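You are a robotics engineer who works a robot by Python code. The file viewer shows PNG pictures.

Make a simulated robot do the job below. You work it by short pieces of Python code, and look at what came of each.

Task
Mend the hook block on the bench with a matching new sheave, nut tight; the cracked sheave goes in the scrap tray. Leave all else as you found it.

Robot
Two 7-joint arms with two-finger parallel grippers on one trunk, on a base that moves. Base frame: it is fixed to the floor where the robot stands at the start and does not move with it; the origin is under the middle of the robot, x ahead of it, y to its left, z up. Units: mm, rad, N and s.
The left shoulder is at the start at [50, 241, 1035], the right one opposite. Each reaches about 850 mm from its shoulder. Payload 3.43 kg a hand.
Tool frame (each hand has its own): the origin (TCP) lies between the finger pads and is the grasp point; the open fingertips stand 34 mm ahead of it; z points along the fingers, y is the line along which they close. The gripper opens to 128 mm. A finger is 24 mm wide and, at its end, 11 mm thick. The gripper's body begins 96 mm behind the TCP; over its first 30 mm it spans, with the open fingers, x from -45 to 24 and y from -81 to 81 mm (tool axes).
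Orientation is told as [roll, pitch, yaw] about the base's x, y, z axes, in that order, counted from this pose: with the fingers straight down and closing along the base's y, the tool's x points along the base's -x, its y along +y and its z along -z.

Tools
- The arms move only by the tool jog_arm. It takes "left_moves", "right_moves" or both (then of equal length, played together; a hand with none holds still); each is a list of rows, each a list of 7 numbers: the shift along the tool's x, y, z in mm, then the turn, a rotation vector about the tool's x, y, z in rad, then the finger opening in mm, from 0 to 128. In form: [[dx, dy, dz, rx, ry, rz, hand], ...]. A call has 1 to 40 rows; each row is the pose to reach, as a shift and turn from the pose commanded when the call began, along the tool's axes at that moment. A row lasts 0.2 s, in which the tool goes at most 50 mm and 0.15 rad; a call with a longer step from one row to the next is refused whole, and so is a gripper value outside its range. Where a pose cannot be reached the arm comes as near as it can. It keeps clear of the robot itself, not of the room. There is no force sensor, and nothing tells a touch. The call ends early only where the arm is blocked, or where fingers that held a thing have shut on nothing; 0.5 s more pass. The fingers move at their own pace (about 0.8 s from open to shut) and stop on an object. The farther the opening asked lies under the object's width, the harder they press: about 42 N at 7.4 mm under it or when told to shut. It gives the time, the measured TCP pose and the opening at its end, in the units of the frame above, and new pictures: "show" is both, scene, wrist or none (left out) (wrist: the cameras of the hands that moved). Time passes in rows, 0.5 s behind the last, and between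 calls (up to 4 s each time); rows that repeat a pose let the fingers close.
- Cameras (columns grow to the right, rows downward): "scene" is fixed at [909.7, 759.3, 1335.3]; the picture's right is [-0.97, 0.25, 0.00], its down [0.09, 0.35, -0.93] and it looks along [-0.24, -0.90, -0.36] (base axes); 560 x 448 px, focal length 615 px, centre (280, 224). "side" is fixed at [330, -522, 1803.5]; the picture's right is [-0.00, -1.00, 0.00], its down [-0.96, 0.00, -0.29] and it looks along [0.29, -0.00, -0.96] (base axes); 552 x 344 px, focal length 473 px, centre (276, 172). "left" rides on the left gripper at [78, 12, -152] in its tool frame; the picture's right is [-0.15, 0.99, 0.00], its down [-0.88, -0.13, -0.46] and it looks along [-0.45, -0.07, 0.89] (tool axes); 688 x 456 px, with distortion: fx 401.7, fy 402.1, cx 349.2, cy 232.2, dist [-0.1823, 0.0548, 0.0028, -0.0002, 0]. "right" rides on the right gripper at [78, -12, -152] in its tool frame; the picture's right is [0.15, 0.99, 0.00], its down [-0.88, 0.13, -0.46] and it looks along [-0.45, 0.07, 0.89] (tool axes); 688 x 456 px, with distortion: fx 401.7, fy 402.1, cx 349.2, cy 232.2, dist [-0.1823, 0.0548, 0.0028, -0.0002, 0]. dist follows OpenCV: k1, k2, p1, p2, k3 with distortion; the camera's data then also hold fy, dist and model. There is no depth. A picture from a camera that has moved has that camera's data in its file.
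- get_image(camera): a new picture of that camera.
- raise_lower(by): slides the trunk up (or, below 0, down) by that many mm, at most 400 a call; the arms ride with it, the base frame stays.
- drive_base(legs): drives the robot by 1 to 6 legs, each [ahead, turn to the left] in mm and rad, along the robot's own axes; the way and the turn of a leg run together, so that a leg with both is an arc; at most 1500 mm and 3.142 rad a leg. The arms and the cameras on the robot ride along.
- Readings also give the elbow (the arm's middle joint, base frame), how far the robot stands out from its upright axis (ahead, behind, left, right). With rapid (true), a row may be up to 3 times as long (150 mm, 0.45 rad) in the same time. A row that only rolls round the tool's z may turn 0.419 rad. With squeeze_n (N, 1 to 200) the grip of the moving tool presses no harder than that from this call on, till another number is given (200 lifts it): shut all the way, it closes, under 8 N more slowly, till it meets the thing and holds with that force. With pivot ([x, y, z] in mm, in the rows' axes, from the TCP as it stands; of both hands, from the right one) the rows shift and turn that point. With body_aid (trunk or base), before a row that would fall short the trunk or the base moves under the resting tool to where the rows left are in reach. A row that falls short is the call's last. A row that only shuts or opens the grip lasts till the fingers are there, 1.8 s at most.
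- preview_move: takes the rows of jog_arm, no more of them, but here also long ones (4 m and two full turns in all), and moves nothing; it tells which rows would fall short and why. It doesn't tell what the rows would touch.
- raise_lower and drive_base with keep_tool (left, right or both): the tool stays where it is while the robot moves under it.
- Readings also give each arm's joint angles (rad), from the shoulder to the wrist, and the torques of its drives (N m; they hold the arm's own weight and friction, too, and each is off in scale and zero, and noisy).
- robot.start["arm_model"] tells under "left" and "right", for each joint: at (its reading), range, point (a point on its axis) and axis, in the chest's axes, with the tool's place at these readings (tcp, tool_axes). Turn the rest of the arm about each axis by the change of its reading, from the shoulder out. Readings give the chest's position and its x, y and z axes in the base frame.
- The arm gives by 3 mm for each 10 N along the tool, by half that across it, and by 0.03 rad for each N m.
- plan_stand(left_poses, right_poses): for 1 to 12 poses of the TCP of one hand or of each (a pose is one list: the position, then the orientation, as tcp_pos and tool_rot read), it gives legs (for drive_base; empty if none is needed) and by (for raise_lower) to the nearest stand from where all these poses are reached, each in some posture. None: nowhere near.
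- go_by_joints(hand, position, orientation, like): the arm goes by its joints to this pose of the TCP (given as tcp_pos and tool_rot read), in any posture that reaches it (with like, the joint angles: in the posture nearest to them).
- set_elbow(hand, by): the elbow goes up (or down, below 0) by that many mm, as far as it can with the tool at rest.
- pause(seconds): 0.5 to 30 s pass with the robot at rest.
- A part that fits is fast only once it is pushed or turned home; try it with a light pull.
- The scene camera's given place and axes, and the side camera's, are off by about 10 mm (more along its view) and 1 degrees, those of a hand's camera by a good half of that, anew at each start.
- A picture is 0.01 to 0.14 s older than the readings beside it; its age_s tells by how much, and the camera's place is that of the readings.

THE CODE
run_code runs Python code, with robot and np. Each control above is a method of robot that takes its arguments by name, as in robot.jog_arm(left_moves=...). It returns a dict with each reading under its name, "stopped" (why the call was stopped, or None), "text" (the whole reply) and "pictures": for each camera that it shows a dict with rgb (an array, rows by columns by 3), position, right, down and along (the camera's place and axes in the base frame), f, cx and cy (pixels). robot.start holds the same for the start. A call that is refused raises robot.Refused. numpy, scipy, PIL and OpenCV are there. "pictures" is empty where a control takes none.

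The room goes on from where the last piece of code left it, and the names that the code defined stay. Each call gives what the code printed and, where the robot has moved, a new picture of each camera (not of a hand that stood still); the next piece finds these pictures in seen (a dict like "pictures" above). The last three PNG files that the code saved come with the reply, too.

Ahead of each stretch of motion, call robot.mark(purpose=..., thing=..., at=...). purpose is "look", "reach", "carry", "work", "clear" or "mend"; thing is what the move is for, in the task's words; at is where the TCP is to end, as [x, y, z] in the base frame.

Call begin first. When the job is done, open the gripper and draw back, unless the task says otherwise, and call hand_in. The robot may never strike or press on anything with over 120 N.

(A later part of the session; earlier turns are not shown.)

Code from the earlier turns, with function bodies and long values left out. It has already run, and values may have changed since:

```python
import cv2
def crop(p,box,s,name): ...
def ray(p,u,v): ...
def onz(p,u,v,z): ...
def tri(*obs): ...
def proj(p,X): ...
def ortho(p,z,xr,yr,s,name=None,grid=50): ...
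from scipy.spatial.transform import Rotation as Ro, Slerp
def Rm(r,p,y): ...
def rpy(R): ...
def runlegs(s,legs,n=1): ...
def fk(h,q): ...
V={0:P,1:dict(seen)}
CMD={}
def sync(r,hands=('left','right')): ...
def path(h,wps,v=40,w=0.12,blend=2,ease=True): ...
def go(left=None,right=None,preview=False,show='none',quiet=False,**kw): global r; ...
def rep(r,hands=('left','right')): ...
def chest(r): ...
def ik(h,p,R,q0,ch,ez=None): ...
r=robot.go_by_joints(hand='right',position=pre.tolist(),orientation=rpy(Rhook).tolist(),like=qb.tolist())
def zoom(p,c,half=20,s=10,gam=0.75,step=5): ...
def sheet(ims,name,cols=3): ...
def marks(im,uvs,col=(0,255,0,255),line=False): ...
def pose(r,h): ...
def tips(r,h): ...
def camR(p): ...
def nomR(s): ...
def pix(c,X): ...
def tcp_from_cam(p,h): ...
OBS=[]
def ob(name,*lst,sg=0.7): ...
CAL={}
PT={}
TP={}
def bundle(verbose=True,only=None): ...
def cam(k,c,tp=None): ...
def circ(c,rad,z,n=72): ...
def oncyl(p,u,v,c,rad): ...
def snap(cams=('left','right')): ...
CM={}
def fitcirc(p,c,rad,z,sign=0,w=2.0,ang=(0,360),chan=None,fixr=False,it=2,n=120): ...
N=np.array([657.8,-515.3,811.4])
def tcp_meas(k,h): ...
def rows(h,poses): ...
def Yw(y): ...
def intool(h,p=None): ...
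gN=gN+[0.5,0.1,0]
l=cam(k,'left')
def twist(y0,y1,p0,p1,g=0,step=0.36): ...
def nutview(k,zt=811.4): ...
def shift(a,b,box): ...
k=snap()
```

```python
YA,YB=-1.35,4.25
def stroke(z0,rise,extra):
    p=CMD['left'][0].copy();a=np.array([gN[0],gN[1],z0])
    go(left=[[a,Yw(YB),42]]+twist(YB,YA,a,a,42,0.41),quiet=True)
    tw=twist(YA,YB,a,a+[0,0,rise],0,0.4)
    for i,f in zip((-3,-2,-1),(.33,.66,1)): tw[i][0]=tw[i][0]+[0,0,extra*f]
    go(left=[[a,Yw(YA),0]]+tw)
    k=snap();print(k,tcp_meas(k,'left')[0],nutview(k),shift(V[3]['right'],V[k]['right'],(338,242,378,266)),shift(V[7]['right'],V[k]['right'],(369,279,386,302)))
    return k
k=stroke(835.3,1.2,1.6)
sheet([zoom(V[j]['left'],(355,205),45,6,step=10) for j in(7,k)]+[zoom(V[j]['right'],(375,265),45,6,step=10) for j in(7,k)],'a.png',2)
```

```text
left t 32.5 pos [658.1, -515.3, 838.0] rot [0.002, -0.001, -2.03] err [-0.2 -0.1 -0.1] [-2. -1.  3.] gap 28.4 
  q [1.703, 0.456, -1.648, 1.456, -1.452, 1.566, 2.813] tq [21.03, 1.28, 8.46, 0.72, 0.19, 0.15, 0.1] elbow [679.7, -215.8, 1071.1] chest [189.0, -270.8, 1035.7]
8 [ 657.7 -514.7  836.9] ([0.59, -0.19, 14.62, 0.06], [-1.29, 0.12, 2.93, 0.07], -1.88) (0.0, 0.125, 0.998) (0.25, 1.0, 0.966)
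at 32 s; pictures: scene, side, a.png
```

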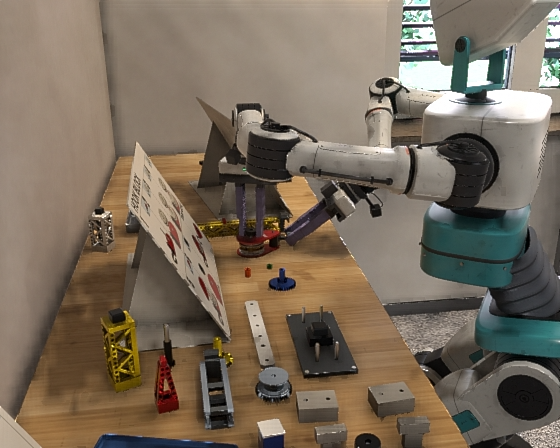

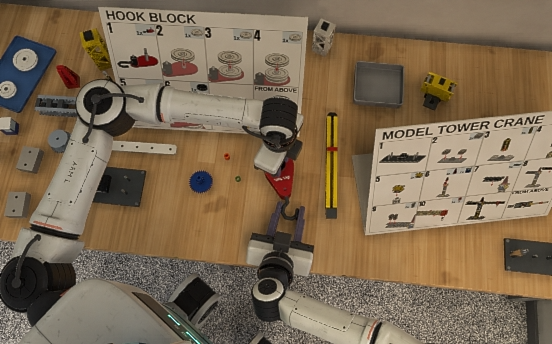

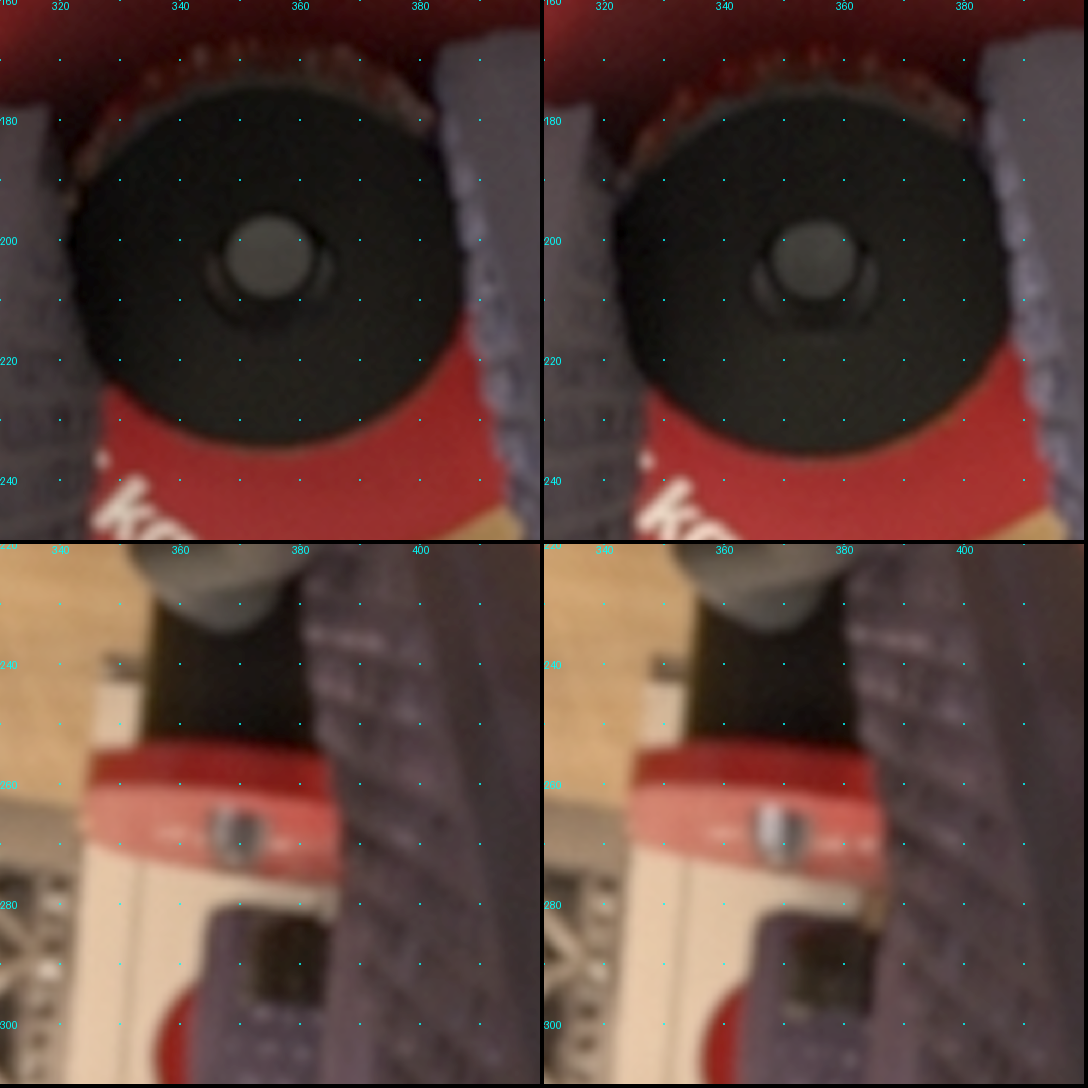

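```python
k=stroke(836.6,1.2,2.0)
sheet([zoom(V[j]['left'],(355,205),45,6,step=10) for j in(8,k)]+[zoom(V[j]['right'],(375,265),45,6,step=10) for j in(8,k)],'a.png',2)
```

```text
left t 39.8 pos [657.8, -514.8, 836.9] rot [0.001, 0.002, -2.036] err [-0.5  0.4 -2.9] [ 1. -2. -3.] gap 28.3 
  q [1.634, 0.456, -1.562, 1.454, -1.52, 1.616, 2.812] tq [22.46, 0.82, 9.58, 1.18, 0.19, 0.2, 0.11] elbow [677.0, -217.0, 1061.8] chest [187.4, -270.6, 1042.7]
9 [ 657.1 -514.6  837. ] ([0.8, -0.17, 14.63, 0.05], [0.56, -0.18, 4.48, 0.13], -0.24) (0.0, 0.125, 0.995) (0.125, 2.25, 0.971)
at 40 s; pictures: scene, side, a.png
```

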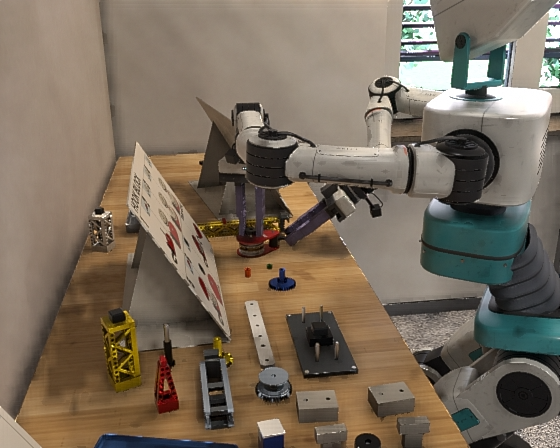

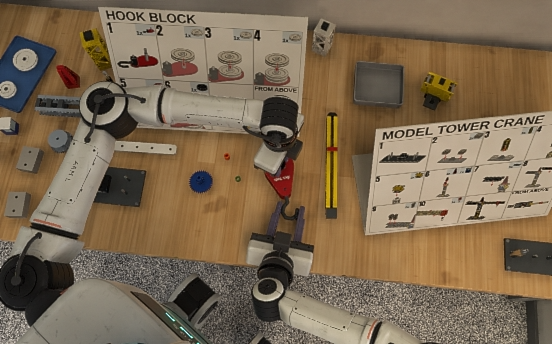

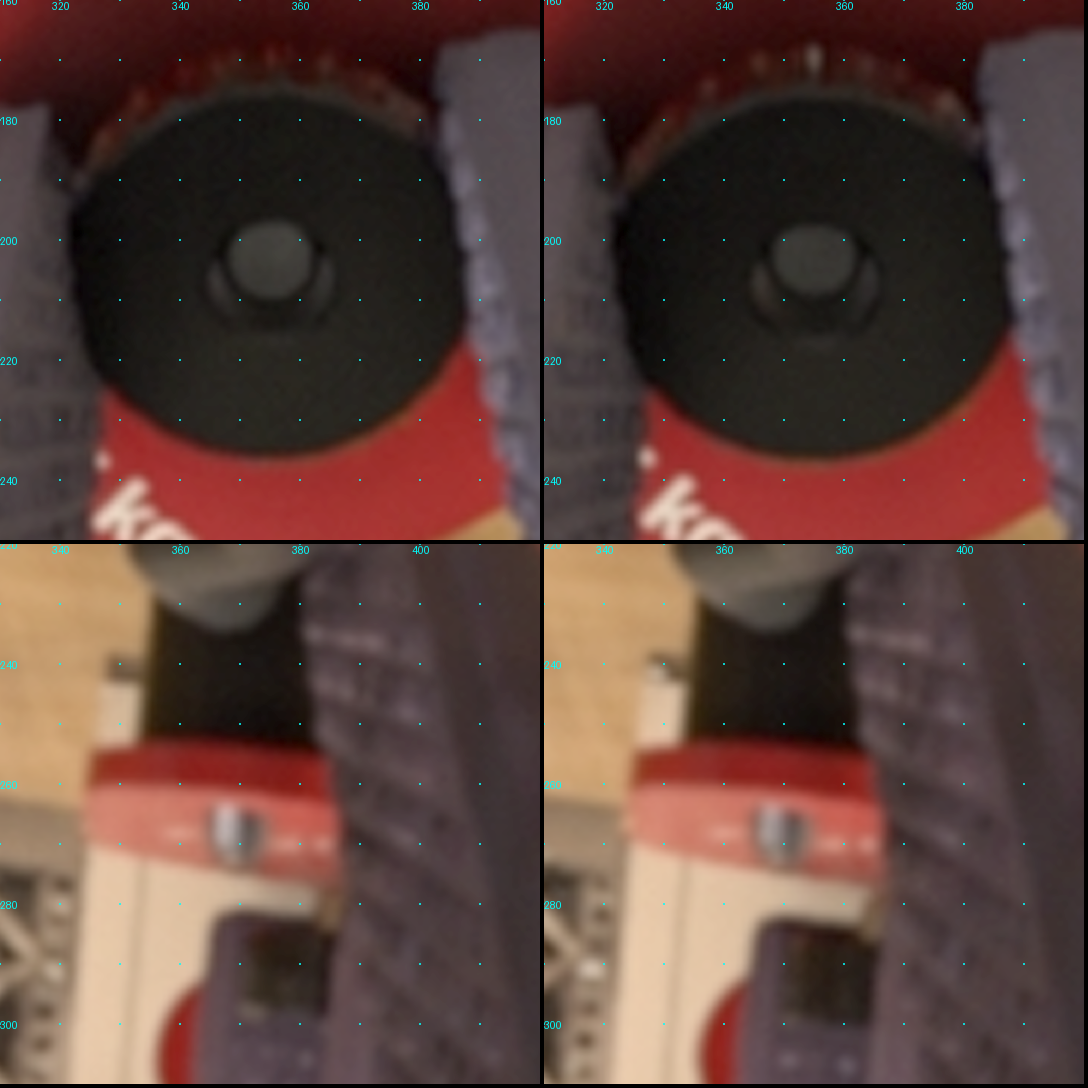

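```python
k=stroke(837.6,1.1,2.0)
sheet([zoom(V[j]['left'],(355,205),45,6,step=10,gam=.6) for j in(k-1,k)]+[zoom(V[j]['right'],(375,265),45,6,step=10) for j in(k-1,k)],'a.png',2)
```

```text
left t 47.4 pos [658.9, -515.5, 840.0] rot [-0.002, 0.004, -2.037] err [ 0.6 -0.3 -0.7] [ 4. -0. -4.] gap 28.3 
  q [1.634, 0.454, -1.562, 1.452, -1.52, 1.616, 2.813] tq [22.48, 0.3, 9.9, 1.02, 0.53, 0.0, 0.02] elbow [678.3, -215.9, 1060.6] chest [190.0, -270.4, 1043.0]
10 [ 658.3 -515.2  838.7] ([1.07, -0.1, 14.63, 0.05], [0.9, -0.19, 4.48, 0.15], -0.17) (0.0, 0.0, 0.997) (0.375, 4.0, 0.964)
at 47 s; pictures: scene, side, a.png
```

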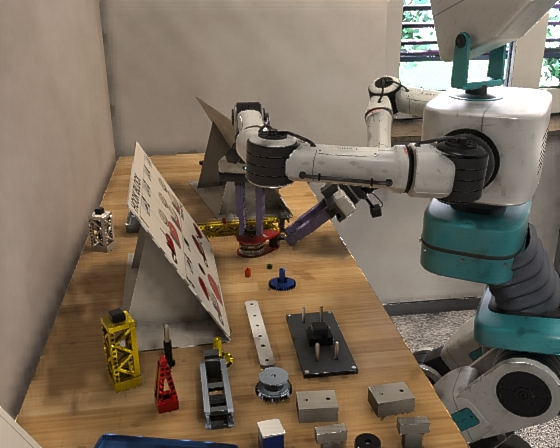

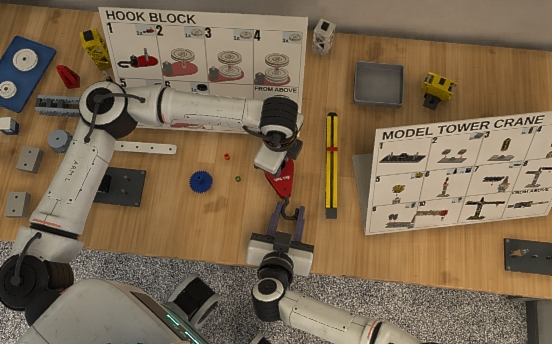

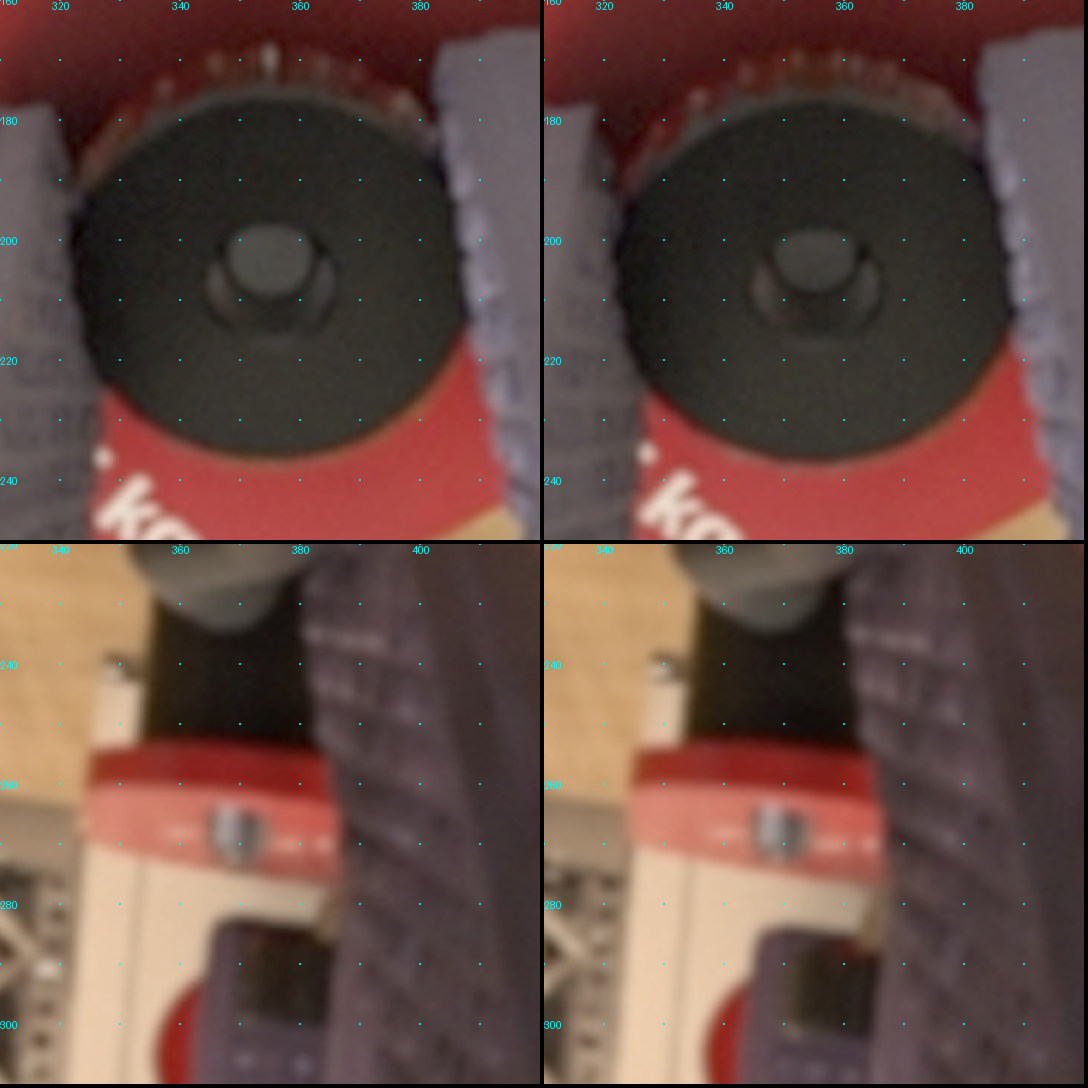

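```python
k=stroke(838.9,1.1,2.0)
sheet([zoom(V[j]['left'],(355,205),45,6,step=10,gam=.6) for j in(k-1,k)]+[zoom(V[j]['right'],(375,265),45,6,step=10) for j in(k-1,k)],'a.png',2)
rep(r,['right'])
```

```text
left t 55.1 pos [656.9, -514.2, 842.5] rot [0.006, -0.003, -2.029] err [-1.4  1.   0.5] [-5. -4.  4.] gap 28.6 
  q [1.665, 0.461, -1.58, 1.461, -1.494, 1.607, 2.817] tq [19.13, 0.76, 7.9, 0.7, 0.25, 0.06, 0.01] elbow [682.3, -212.0, 1065.0] chest [189.1, -270.9, 1037.0]
11 [ 657.3 -514.7  841.9] ([0.97, -0.13, 14.56, 0.05], [0.97, -0.09, 4.42, 0.13], 0.0) (0.0, 0.0, 0.997) (-1.0, 8.0, 0.931)
right t 55.1 pos [541.3, -536.2, 794.5] rot [0.003, -0.911, -0.212] err [ 0.5 -0.8 -0.4] [ 1. -4.  0.] gap 40.6 
  q [1.677, 0.34, -2.039, 2.229, -2.749, 1.204, -1.333] tq [11.91, 0.54, 5.24, 0.05, -0.8, 0.61, 0.1] elbow [240.5, -742.6, 1056.6] chest [189.1, -270.9, 1037.0]
at 55 s; pictures: scene, left, side, a.png
```

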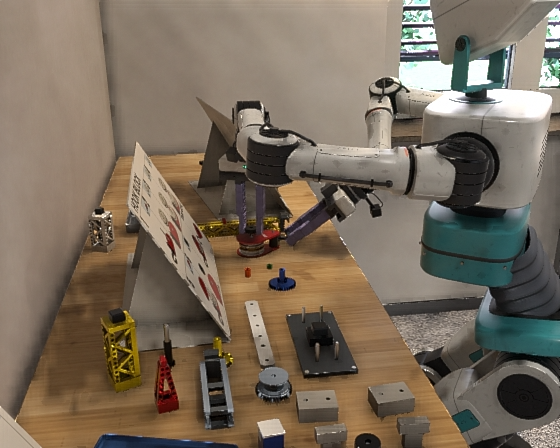

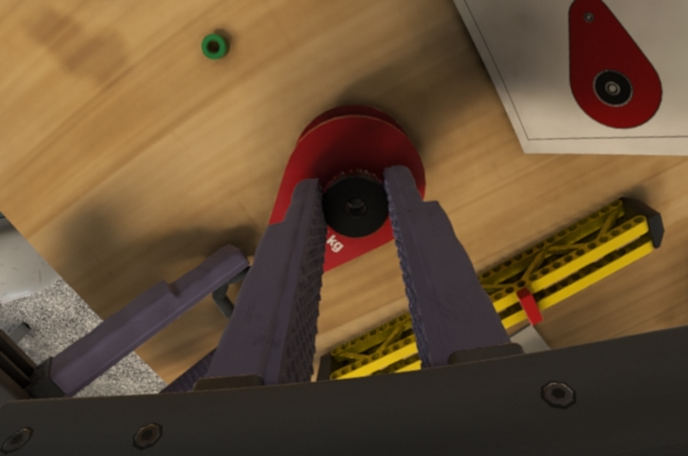

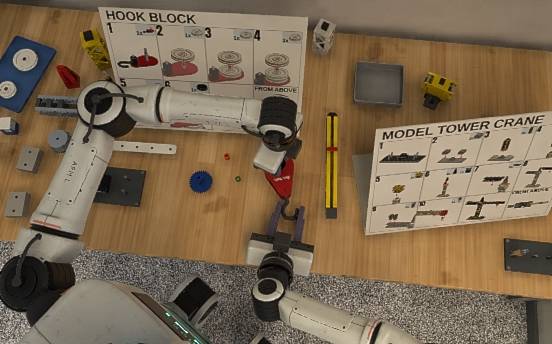

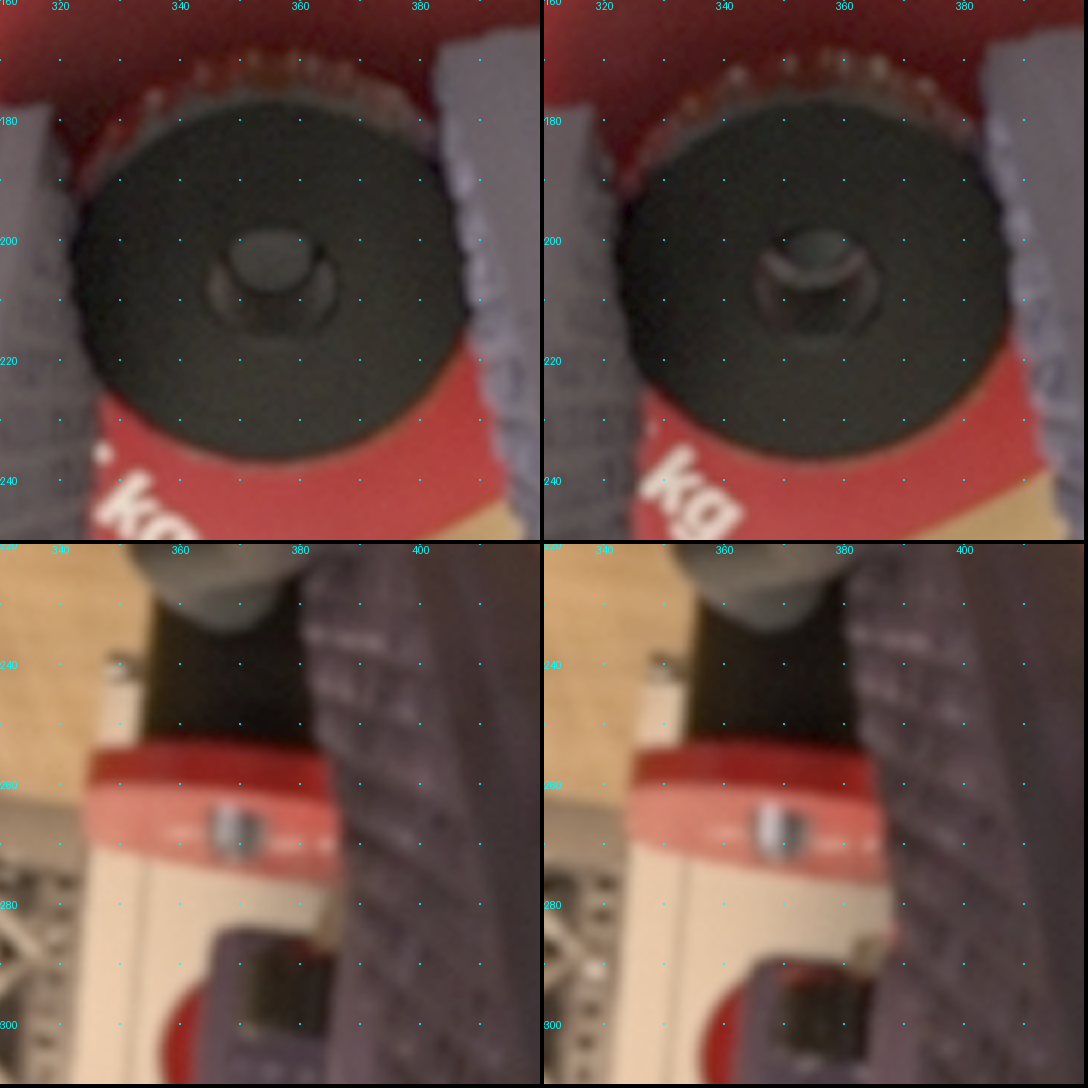

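```python
NUT_FREE=[np.copy(x) for x in CMD['left']]
l=cam(3,'left');rr=cam(3,'right');r2=cam(2,'right')
p2=PT['pin2']
RED=[1,-1.2,0]
for j in (3,4,5,6):
    l=cam(j,'left')
    print(j,'nose',fitcirc(l,p2,14,797.5,-1,chan=RED,ang=(125,262),w=2.5,it=3),'big',fitcirc(l,N,35,797.5,-1,chan=RED,ang=(-95,120),w=2,it=3),'pin2',fitcirc(l,p2,2.3,801.6,-1,chan=[-.3,.6,.7],w=1.5,it=3,n=36))
print('top plate',oncyl(rr,367,252.7,p2,14),oncyl(rr,367,260.3,p2,14))
print('top plate',oncyl(r2,358,176.8,p2,14),oncyl(r2,358,183.5,p2,14))
im=zoom(r2,(385,170),(55,50),9,step=10)
for c,rad,z in[(N,35,758),(p2,14,758),(N,35,762),(p2,14,762),(N,35,797.5),(p2,14,797.5)]: marks(im,proj(r2,circ(c,rad,z)),line=True,col=(0,255,0,110))
im2=zoom(rr,(405,225),(55,50),9,step=10)
for c,rad,z in[(N,35,758),(p2,14,758),(N,35,762),(p2,14,762)]: marks(im2,proj(rr,circ(c,rad,z)),line=True,col=(0,255,0,110))
sheet([im,im2],'a.png')
def ncc(pa,pb,z,xr,yr):
    A,B=[np.array(ortho(p,z,xr,yr,2,grid=0)).astype('f4').mean(2) for p in(pa,pb)]
    A,B=[cv2.GaussianBlur(x,(0,0),2)-cv2.GaussianBlur(x,(0,0),12) for x in(A,B)]
    return float((A*B).sum()/np.sqrt((A*A).sum()*(B*B).sum()))
zs=np.arange(748,768,.5)
for a,b,xr,yr in[((7,'left'),(2,'right'),(530,610),(-430,-345)),((7,'left'),(1,'left'),(530,610),(-430,-350)),((7,'left'),(3,'right'),(530,610),(-430,-345)),((11,'left'),(2,'right'),(530,610),(-430,-345))]:
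    s=[ncc(cam(*a),cam(*b),z,xr,yr) for z in zs];print(a,b,zs[np.argmax(s)],round(max(s),2))
```

```text
3 nose [601.7, -527.7, 13.22, 0.1] big [657.94, -514.73, 34.56, 0.1] pin2 [603.23, -528.46, 1.97, 0.1]
4 nose [603.37, -528.44, 14.92, 0.05] big [657.88, -514.99, 34.69, 0.11] pin2 [603.19, -528.86, 1.94, 0.05]
5 nose [603.45, -528.65, 14.66, 0.1] big [657.94, -514.96, 34.54, 0.09] pin2 [603.61, -528.73, 1.91, 0.01]
6 nose [603.07, -528.37, 14.73, 0.05] big [658.7, -515.63, 34.71, 0.09] pin2 [603.31, -528.11, 1.94, 0.04]
top plate [ 589.4 -530.1  793.7] [ 589.4 -529.6  797.7]
top plate [ 589.3 -528.9  792.7] [ 589.3 -528.4  797.2]
(7, 'left') (2, 'right') 765.0 0.53
(7, 'left') (1, 'left') 760.5 0.12
(7, 'left') (3, 'right') 763.0 0.13
(11, 'left') (2, 'right') 766.0 0.49
at 55 s; pictures: a.png
```

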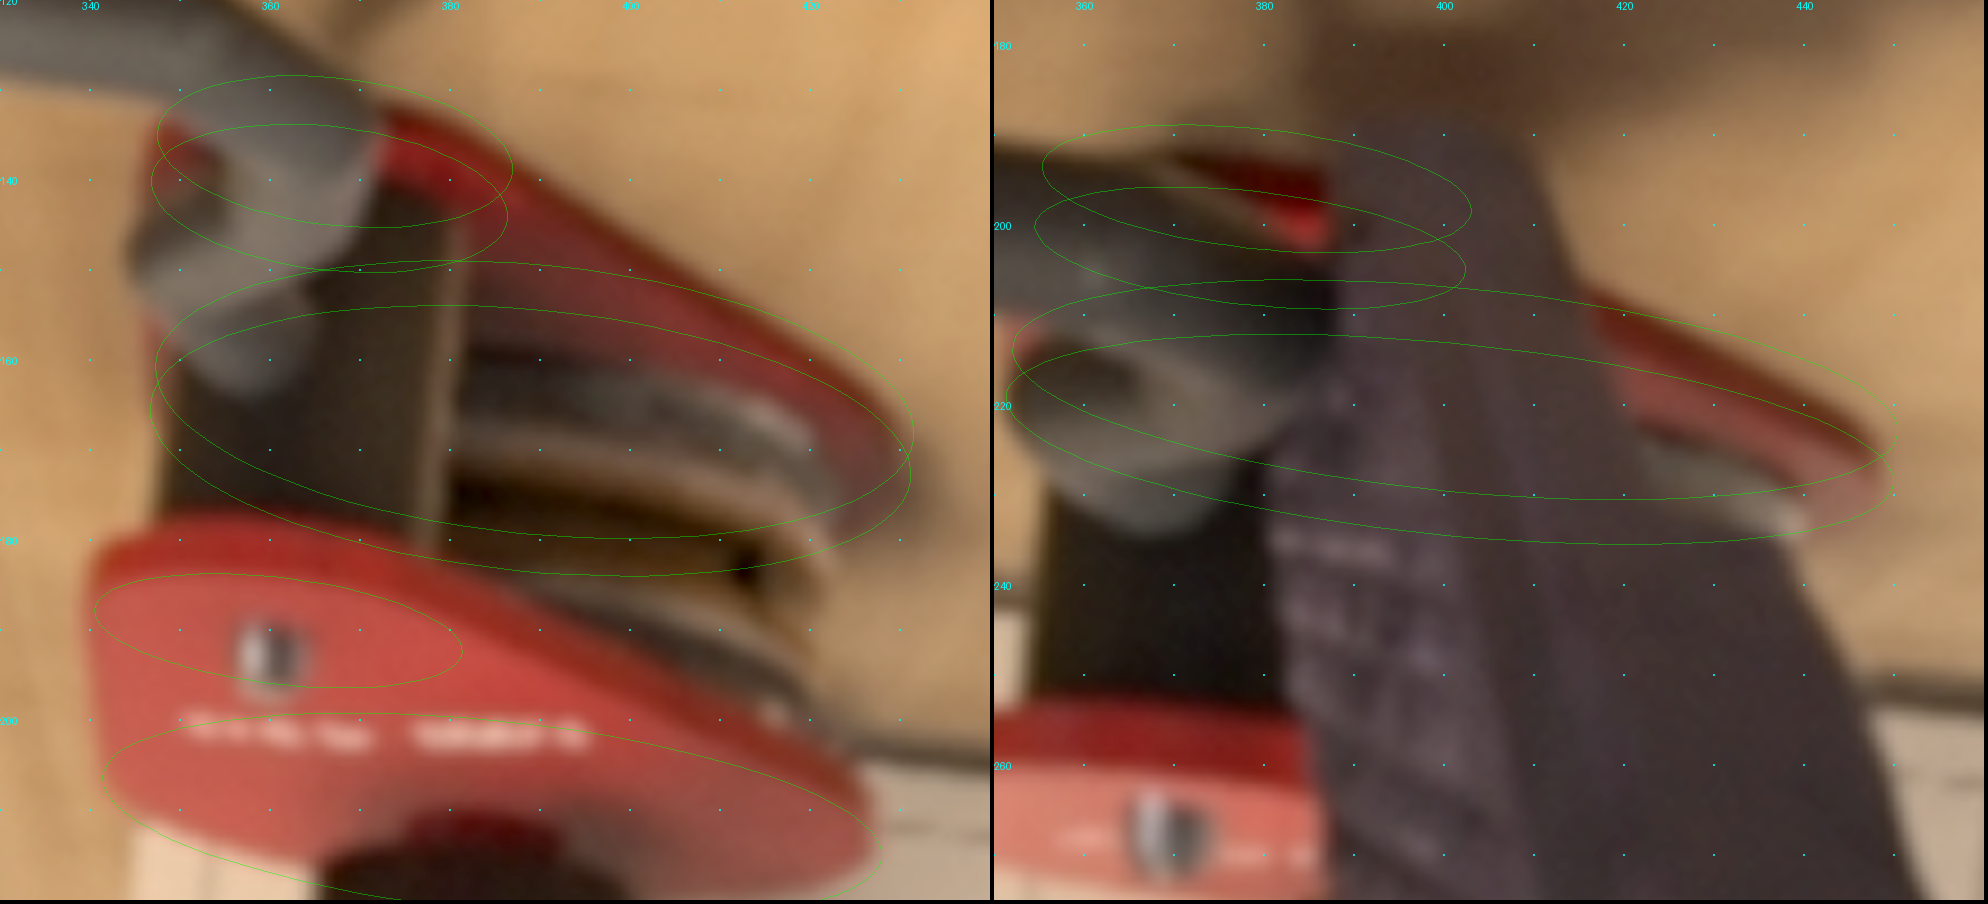

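```python
ZB=759.4
N=np.array([658.0,-515.2,811.4]);p2=np.array([603.3,-528.5,801.6])
nutspot=np.array([600,-452,ZB+34+0.8])
p=CMD['left'][0]
pl=path('left',[(p+[0,0,10],None,0,5),(p+[0,0,22],None,0,15),([*nutspot[:2],850],Yw(3.35),0,20),(nutspot+[0,0,10],None,0,20),(nutspot,None,0,5)],w=0.14)
go(pl,preview=True)
robot.mark(purpose="carry",thing="nut",at=nutspot.tolist())
go(pl)
k=snap();print(k,tcp_meas(k,'left')[0])
rr=cam(k,'right');c=proj(rr,nutspot-[0,0,30])[0]
marks(zoom(rr,c,(60,40),8,step=10),proj(rr,circ(nutspot,15,ZB)),line=True).save('a.png')
```

```text
16 rows every row is in reach
left t 58.4 pos [600.3, -451.6, 795.9] rot [0.0, 0.002, -2.93] err [0.3 0.4 1.7] [ 0. -2.  3.] gap 28.6 
  q [1.566, 0.621, -1.583, 1.861, -1.58, 1.559, 2.155] tq [13.34, 1.46, 5.28, 1.62, -0.17, -0.32, 0.11] elbow [689.1, -166.0, 1033.5] chest [188.9, -270.9, 1037.1]
12 [ 599.7 -451.6  795.4]
at 58 s; pictures: scene, left, side, a.png
```

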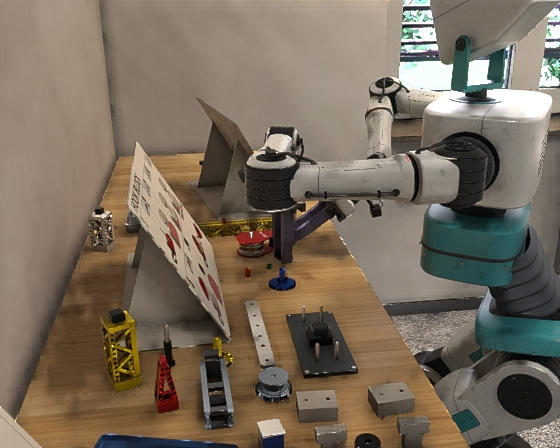

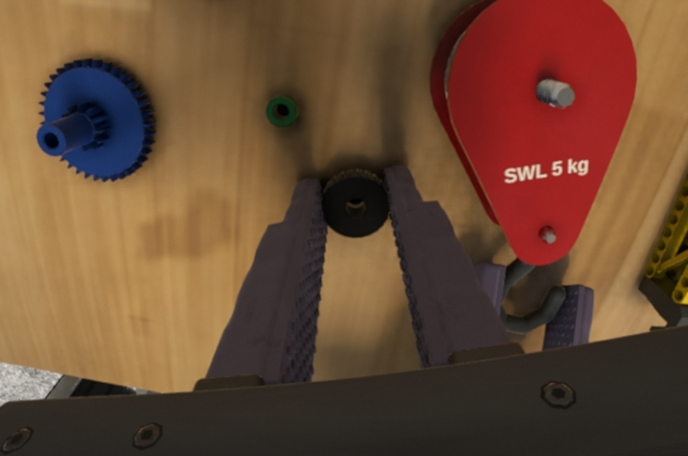

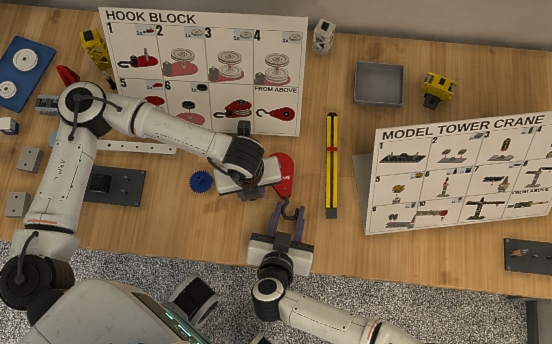

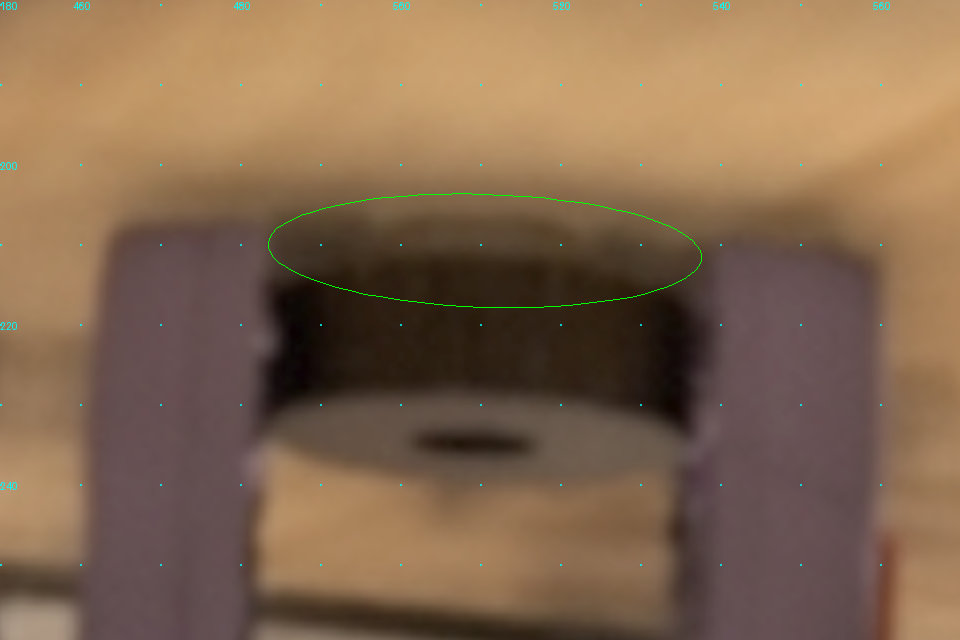

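```python
YP=np.pi+0.2385
gP=np.array([658.4,-515.2,826.6])
p=CMD['left'][0].copy()
robot.mark(purpose="clear",thing="nut",at=(p+[0,0,55]).tolist())
go([[p+[0,0,1],CMD['left'][1],44]],quiet=True)
robot.mark(purpose="reach",thing="top plate of the hook block",at=gP.tolist())
go(path('left',[(p+[0,0,22],None,46,18),(p+[8,-5,60],None,70),(gP+[0,0,30],Yw(YP),88),(gP,None,84,12)],v=25))
k=snap();print(k,tcp_meas(k,'left')[0])
def rel(k,h='left'):
    # camera placed by the commanded pose: gives where things lie relative to the command
    return cam(k,h,(CM[k][h][0],CM[k][h][1]))
for l in (cam(k,'left'),rel(k)):
    print('nose',fitcirc(l,p2,14.7,797.4,-1,chan=RED,ang=(125,262),w=2.5,it=3,fixr=True),'big',fitcirc(l,N,34.7,797.4,-1,chan=RED,ang=(-75,100),w=2,it=3),'pin2',fitcirc(l,p2,2,801.6,-1,chan=[-.3,.6,.7],w=1.5,it=3,n=36))
K_plate0=k
zoom(l,(355,235),(100,115),5,step=10).save('a.png')
```

```text
left t 61.5 pos [657.9, -515.7, 826.6] rot [-0.003, 0.003, -2.9] err [-0.5 -0.5 -0. ] [ 4. -2.  3.] gap 85.5 
  q [1.618, 0.454, -1.566, 1.452, -1.532, 1.604, 1.946] tq [18.78, 1.06, 7.37, 1.3, 0.17, -0.07, 0.02] elbow [676.7, -218.6, 1052.6] chest [188.7, -270.5, 1039.5]
13 [ 657.7 -514.9  826. ]
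nose [602.03, -527.6, 14.7, 0.14] big [658.11, -514.31, 34.55, 0.05] pin2 [602.23, -527.66, 1.99, 0.04]
nose [601.94, -528.02, 14.7, 0.14] big [658.51, -514.74, 34.66, 0.05] pin2 [602.24, -527.98, 2.0, 0.04]
at 62 s; pictures: scene, left, side, a.png
```

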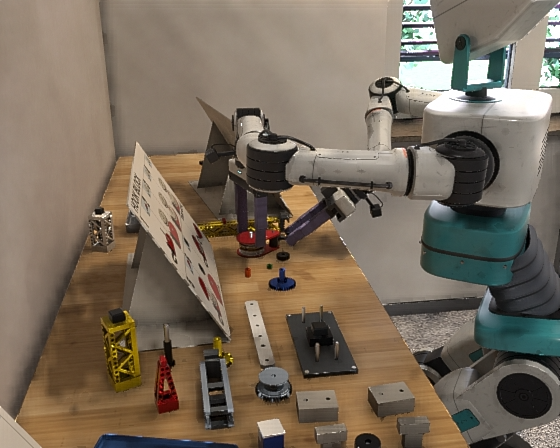

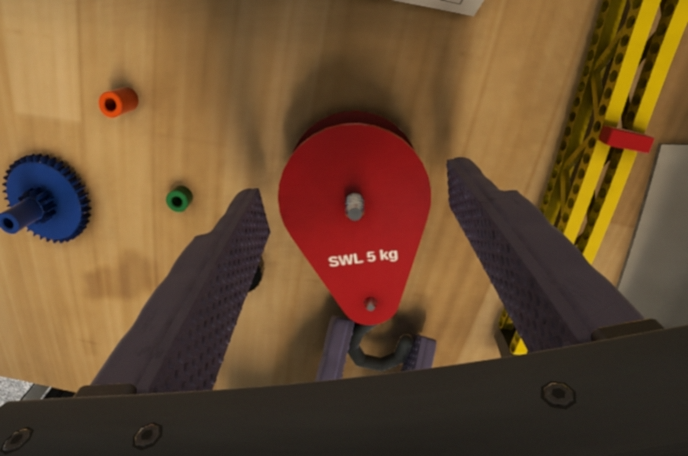

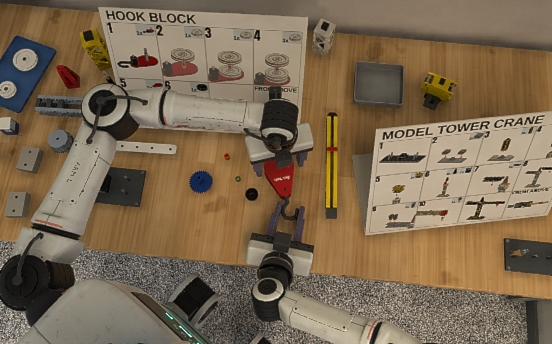

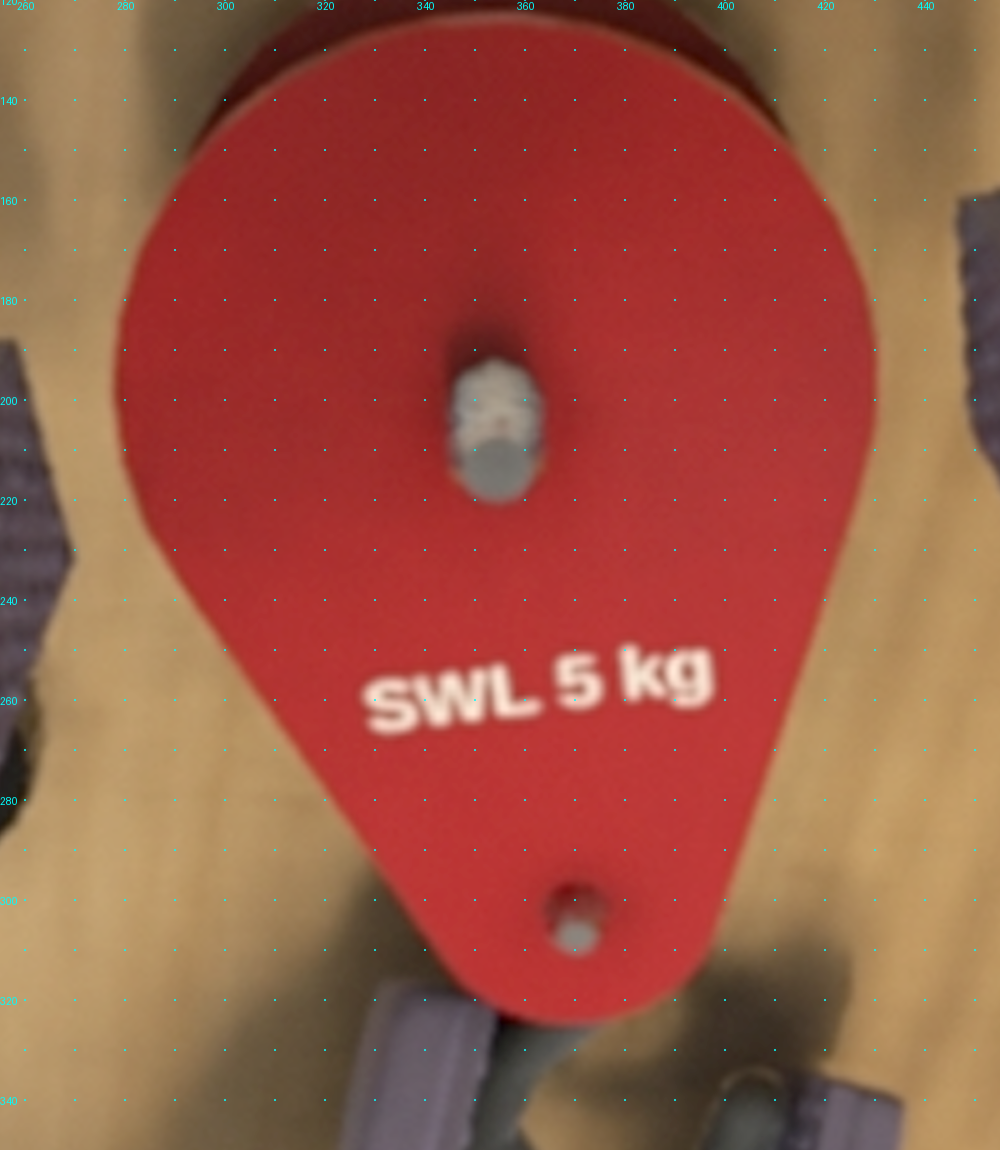

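```python
GRAY=[-.3,.6,.7]
def autoob(name,k,c,X,rad,sign,chan,ang=(0,360),w=2,sg=0.5,n=60,fixr=False):
    l=cam(k,c);f=fitcirc(l,X,rad,X[2],sign,chan=chan,ang=ang,w=w,it=3,n=n,fixr=fixr)
    u,v=proj(l,[f[0],f[1],X[2]])[0];OBS.append((name,k,c,u,v,sg));print(name,k,f)
OBS0=list(OBS)
for j in (4,5,6,12,13):
    autoob('pin2b',j,'left',p2,2,-1,GRAY,w=1.6)
    autoob('nose',j,'left',[*p2[:2],797.4],14.7,-1,RED,ang=(125,262),w=2.5,fixr=True,sg=.7,n=120)
for j in (4,5,6,7,13):
    autoob('big',j,'left',[*N[:2],797.4],34.65,-1,RED,ang=(-95,120),w=2,sg=.7,n=120)
GR=PT['green'];OR=np.array([691,-394,775.])
print(tri((cam(5,'left'),590,139),(cam(13,'left'),111,105),(cam(3,'right'),554,268)))
ims=[]
for j in (5,6,7,12,13):
    l=cam(j,'left');ims.append(marks(zoom(l,proj(l,GR)[0],18,8),proj(l,GR)))
for j,c in ((5,(590,139)),(13,(111,105)),(12,(563,96)),(13,(354,213))): ims.append(zoom(cam(j,'left'),c,18,8))
ims.append(zoom(cam(3,'right'),(549,250),24,6));ims.append(zoom(cam(2,'right'),(520,192),24,6))
sheet(ims,'a.png',4)
```

```text
pin2b 4 [603.19, -528.86, 1.94, 0.05]
nose 4 [603.08, -528.56, 14.7, 0.05]
pin2b 5 [603.61, -528.73, 1.91, 0.03]
nose 5 [603.48, -528.66, 14.7, 0.1]
pin2b 6 [603.31, -528.11, 1.94, 0.05]
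nose 6 [602.98, -528.34, 14.7, 0.05]
pin2b 12 [603.13, -528.16, 1.97, 0.05]
nose 12 [602.99, -527.99, 14.7, 0.05]
pin2b 13 [602.23, -527.65, 1.99, 0.05]
nose 13 [602.03, -527.6, 14.7, 0.14]
big 4 [657.88, -515.03, 34.72, 0.11]
big 5 [657.98, -514.97, 34.54, 0.09]
big 6 [658.68, -515.59, 34.73, 0.1]
big 7 [658.08, -514.67, 34.54, 0.11]
big 13 [657.96, -514.35, 34.67, 0.06]
(array([ 691.5, -392.4,  776.9]), [np.float64(0.3), np.float64(0.1), np.float64(0.4)])
at 62 s; pictures: a.png
```

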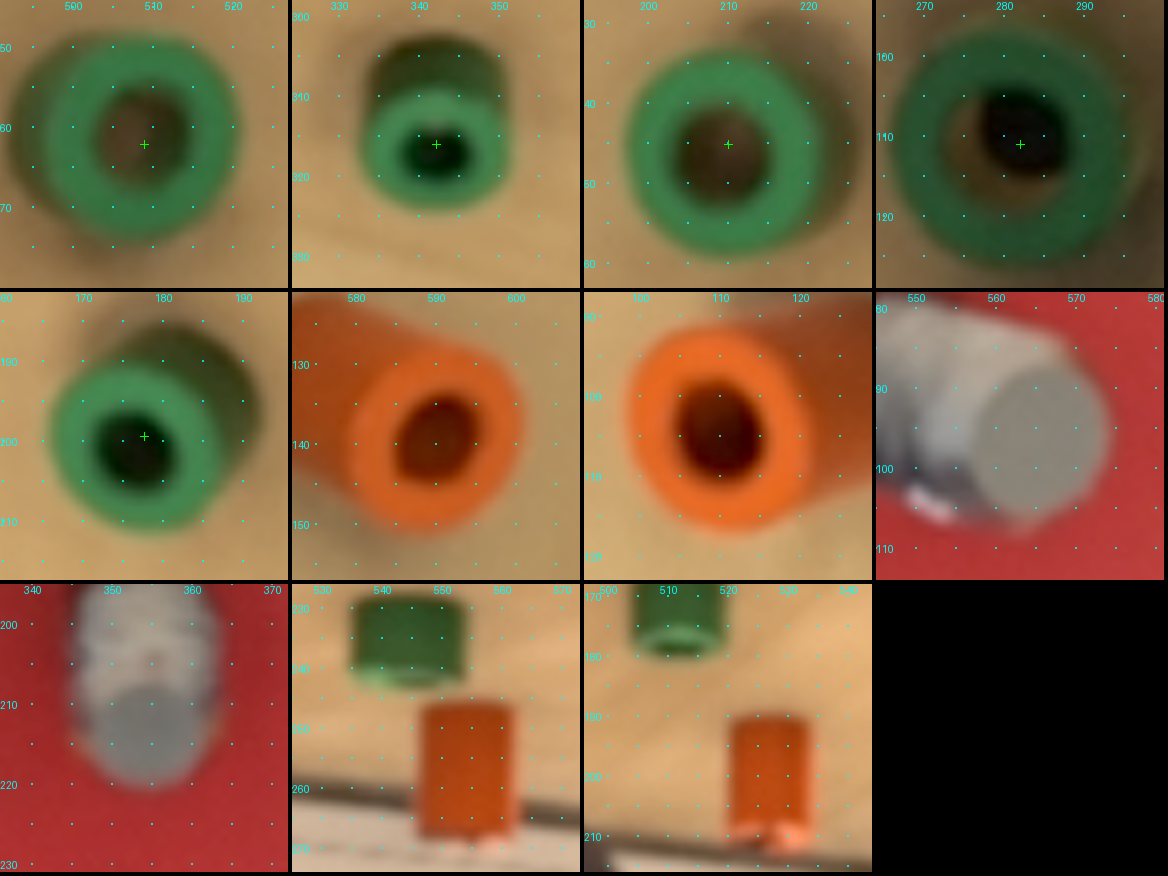

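```python
ob('green',(5,'L',508.6,61.2),(6,'L',342.1,316.8),(7,'L',209.3,46.5),(12,'L',280.4,111.6),(13,'L',176.4,201),(3,'R',544,241.3),sg=.5)
ob('orange',(5,'L',590,139.2),(13,'L',109.8,104.2),(3,'R',553.8,268.7),(2,'R',526.5,210),sg=.5)
ob('pintop',(12,'L',565.6,96.7),(13,'L',354.5,213.3),sg=.5)
bundle(only=['green','orange','pintop','pin2b','nose','big','nut','pin2','htip'])
for j in(4,5,6,7,12,13): print(j,TP[(j,'left')][0]-CM[j]['left'][0],1000*Ro.from_matrix(TP[(j,'left')][1]@CM[j]['left'][1].T).as_rotvec())
print('bench',oncyl(cam(3,'right'),545,227.7,PT['green'],6),oncyl(cam(3,'right'),554,245.3,PT['orange'],6),oncyl(cam(2,'right'),527,189.3,PT['orange'],6))
print('top plate',oncyl(cam(3,'right'),367,252.7,PT['nose'],14.7),oncyl(cam(3,'right'),367,260.3,PT['nose'],14.7))
```

```text
left [-2.6  3.1 15.   7.2 -3.1  8.6] [0.5 0.6 0.7 2.7 2.3 1.5]
right [ 3.6 -1.7  2.6 -4.2 -2.  -5. ] [0.5 0.6 0.7 2.6 1.8 1.7]
scene [ -0.4   1.4 -17.3  -4.8  -8.3   4.9] [ 8.1  8.6 12.6  6.1  5.9 13.2]
side [ -0.5  -0.4 -22.2   3.1 -12.    0.9] [8.4 8.7 7.4 8.2 7.8 5.7]
finger [-0.3  0.9 -0.1] cost 26.988508925741083 86
big [ 658.2 -515.1  796.8] [0.3 0.3 0.7]
green [ 638.5 -418.9  767.5] [0.3 0.4 0.5]
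htip [ 560.9 -555.6  778.2] [0.5 0.4 0.7]
nose [ 603.3 -528.2  798.3] [0.3 0.3 0.7]
nut [ 658.1 -515.2  811.7] [0.5 0.5 0.7]
orange [ 692.  -392.   776.7] [0.4 0.5 0.6]
pin2 [ 603.3 -528.   802. ] [0.5 0.4 0.6]
pin2b [ 603.5 -528.2  802.8] [0.3 0.3 0.6]
pintop [ 657.9 -515.2  810.9] [0.3 0.4 0.8]
big (('left', 1, 1), 2, 'right', 410, 305, 0.5) [-3.5 -0.2]
4 [-0.7 -0.4 -0.1] [-1.3 -1.3  3.1]
5 [ 0.4 -0.3 -0. ] [ 0.9 -3.3 -1.1]
6 [-0.3  0.5 -0.3] [ 0.9  2.4 -1.6]
7 [-0.9 -0.4 -0.7] [-2.3 -3.  -0.3]
12 [-0.4 -0.1  1.2] [ 0.3 -2.   2.3]
13 [-0.4 -0.3 -0.8] [ 3.3 -2.3  3. ]
bench [ 632.7 -420.6  759.7] [ 686.5 -394.3  759.5] [ 686.3 -393.9  759.2]
top plate [ 588.6 -529.7  793.6] [ 588.6 -529.3  797.7]
at 62 s; pictures: none, as the robot has not moved
```

```python
gP=np.array([658.6,-514.9,827.0])
robot.mark(purpose="carry",thing="top plate of the hook block",at=[548,-345,794])
go([[gP,Yw(YP),75],[gP,Yw(YP),0],[gP,Yw(YP),0]])
k=snap();K_plate1=k
go([[gP+[0,0,d],Yw(YP),0] for d in(1.5,4,8,13,19,25)])
k=snap();print(k,tcp_meas(k,'left')[0]);K_plate2=k
sheet([zoom(V[j]['left'],(360,235),(85,105),4,step=10) for j in(k-1,k)]+[zoom(V[k]['right'],(365,280),(60,70),6,step=10)],'a.png')
```

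```text
left t 63.1 pos [658.2, -515.5, 827.7] rot [0.0, 0.003, -2.901] err [-0.4 -0.6  0.7] [ 1. -3.  2.] gap 68.5 
  q [1.618, 0.457, -1.566, 1.459, -1.534, 1.602, 1.95] tq [19.4, 2.04, 7.78, 1.28, 0.19, -0.06, 0.06] elbow [678.5, -215.6, 1050.5] chest [188.7, -270.5, 1039.5]
left t 64.8 pos [657.8, -515.2, 853.6] rot [0.0, 0.003, -2.901] err [-0.8 -0.3  1.6] [ 1. -3.  2.] gap 68.5 
  q [1.656, 0.452, -1.541, 1.447, -1.504, 1.646, 1.946] tq [21.13, 2.11, 8.2, 1.49, 0.21, 0.04, 0.08] elbow [677.5, -216.8, 1063.8] chest [188.8, -270.6, 1039.5]
15 [ 657.1 -515.4  851.7]
at 65 s; pictures: scene, left, side
```

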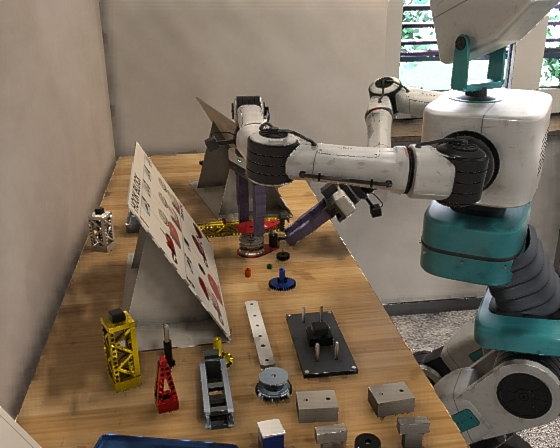

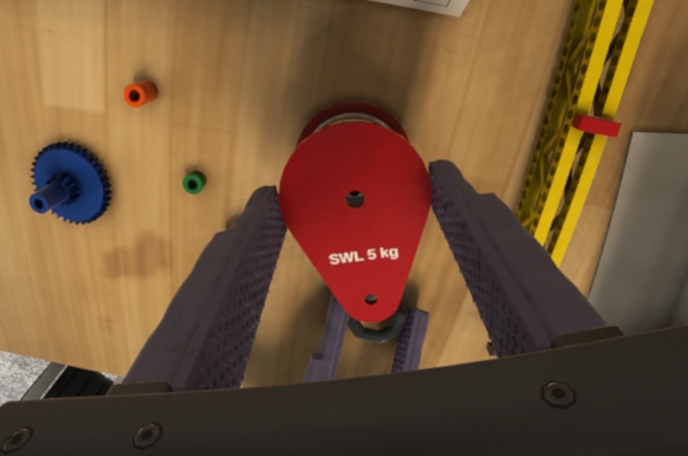

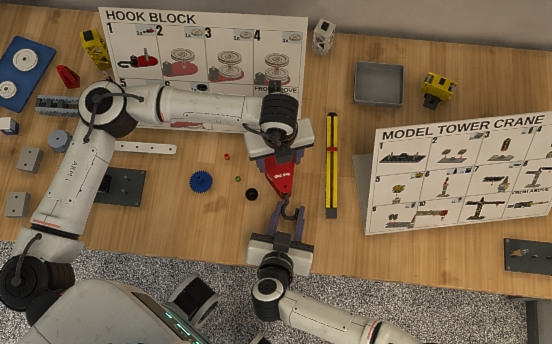

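```python
sheet([zoom(V[j]['left'],(360,235),(85,105),3,step=10) for j in(k-1,k)]+[zoom(V[k]['right'],(365,280),(50,63),5,step=10)],'a.png')
print(shift(V[k-1]['left'],V[k]['left'],(322,243,404,272)),shift(V[k-1]['left'],V[k]['left'],(275,140,320,180)))
platespot=np.array([552,-345,ZB+34+0.6])
p=CMD['left'][0]
pl=path('left',[(p+[-20,40,6],None,0),([590,-380,850],None,0),(platespot+[0,0,35],None,0),(platespot+[0,0,10],None,0,18),(platespot,None,0,5)],v=32)
go(pl,preview=True)
im=ortho(cam(0,'side'),ZB,(420,760),(-640,-160),2.5,'b.png',20)
```

```text
(0.0, 0.0, 0.999) (5.375, -8.0, 0.703)
12 rows every row is in reach
at 65 s; pictures: scene, side, a.png, b.png
```

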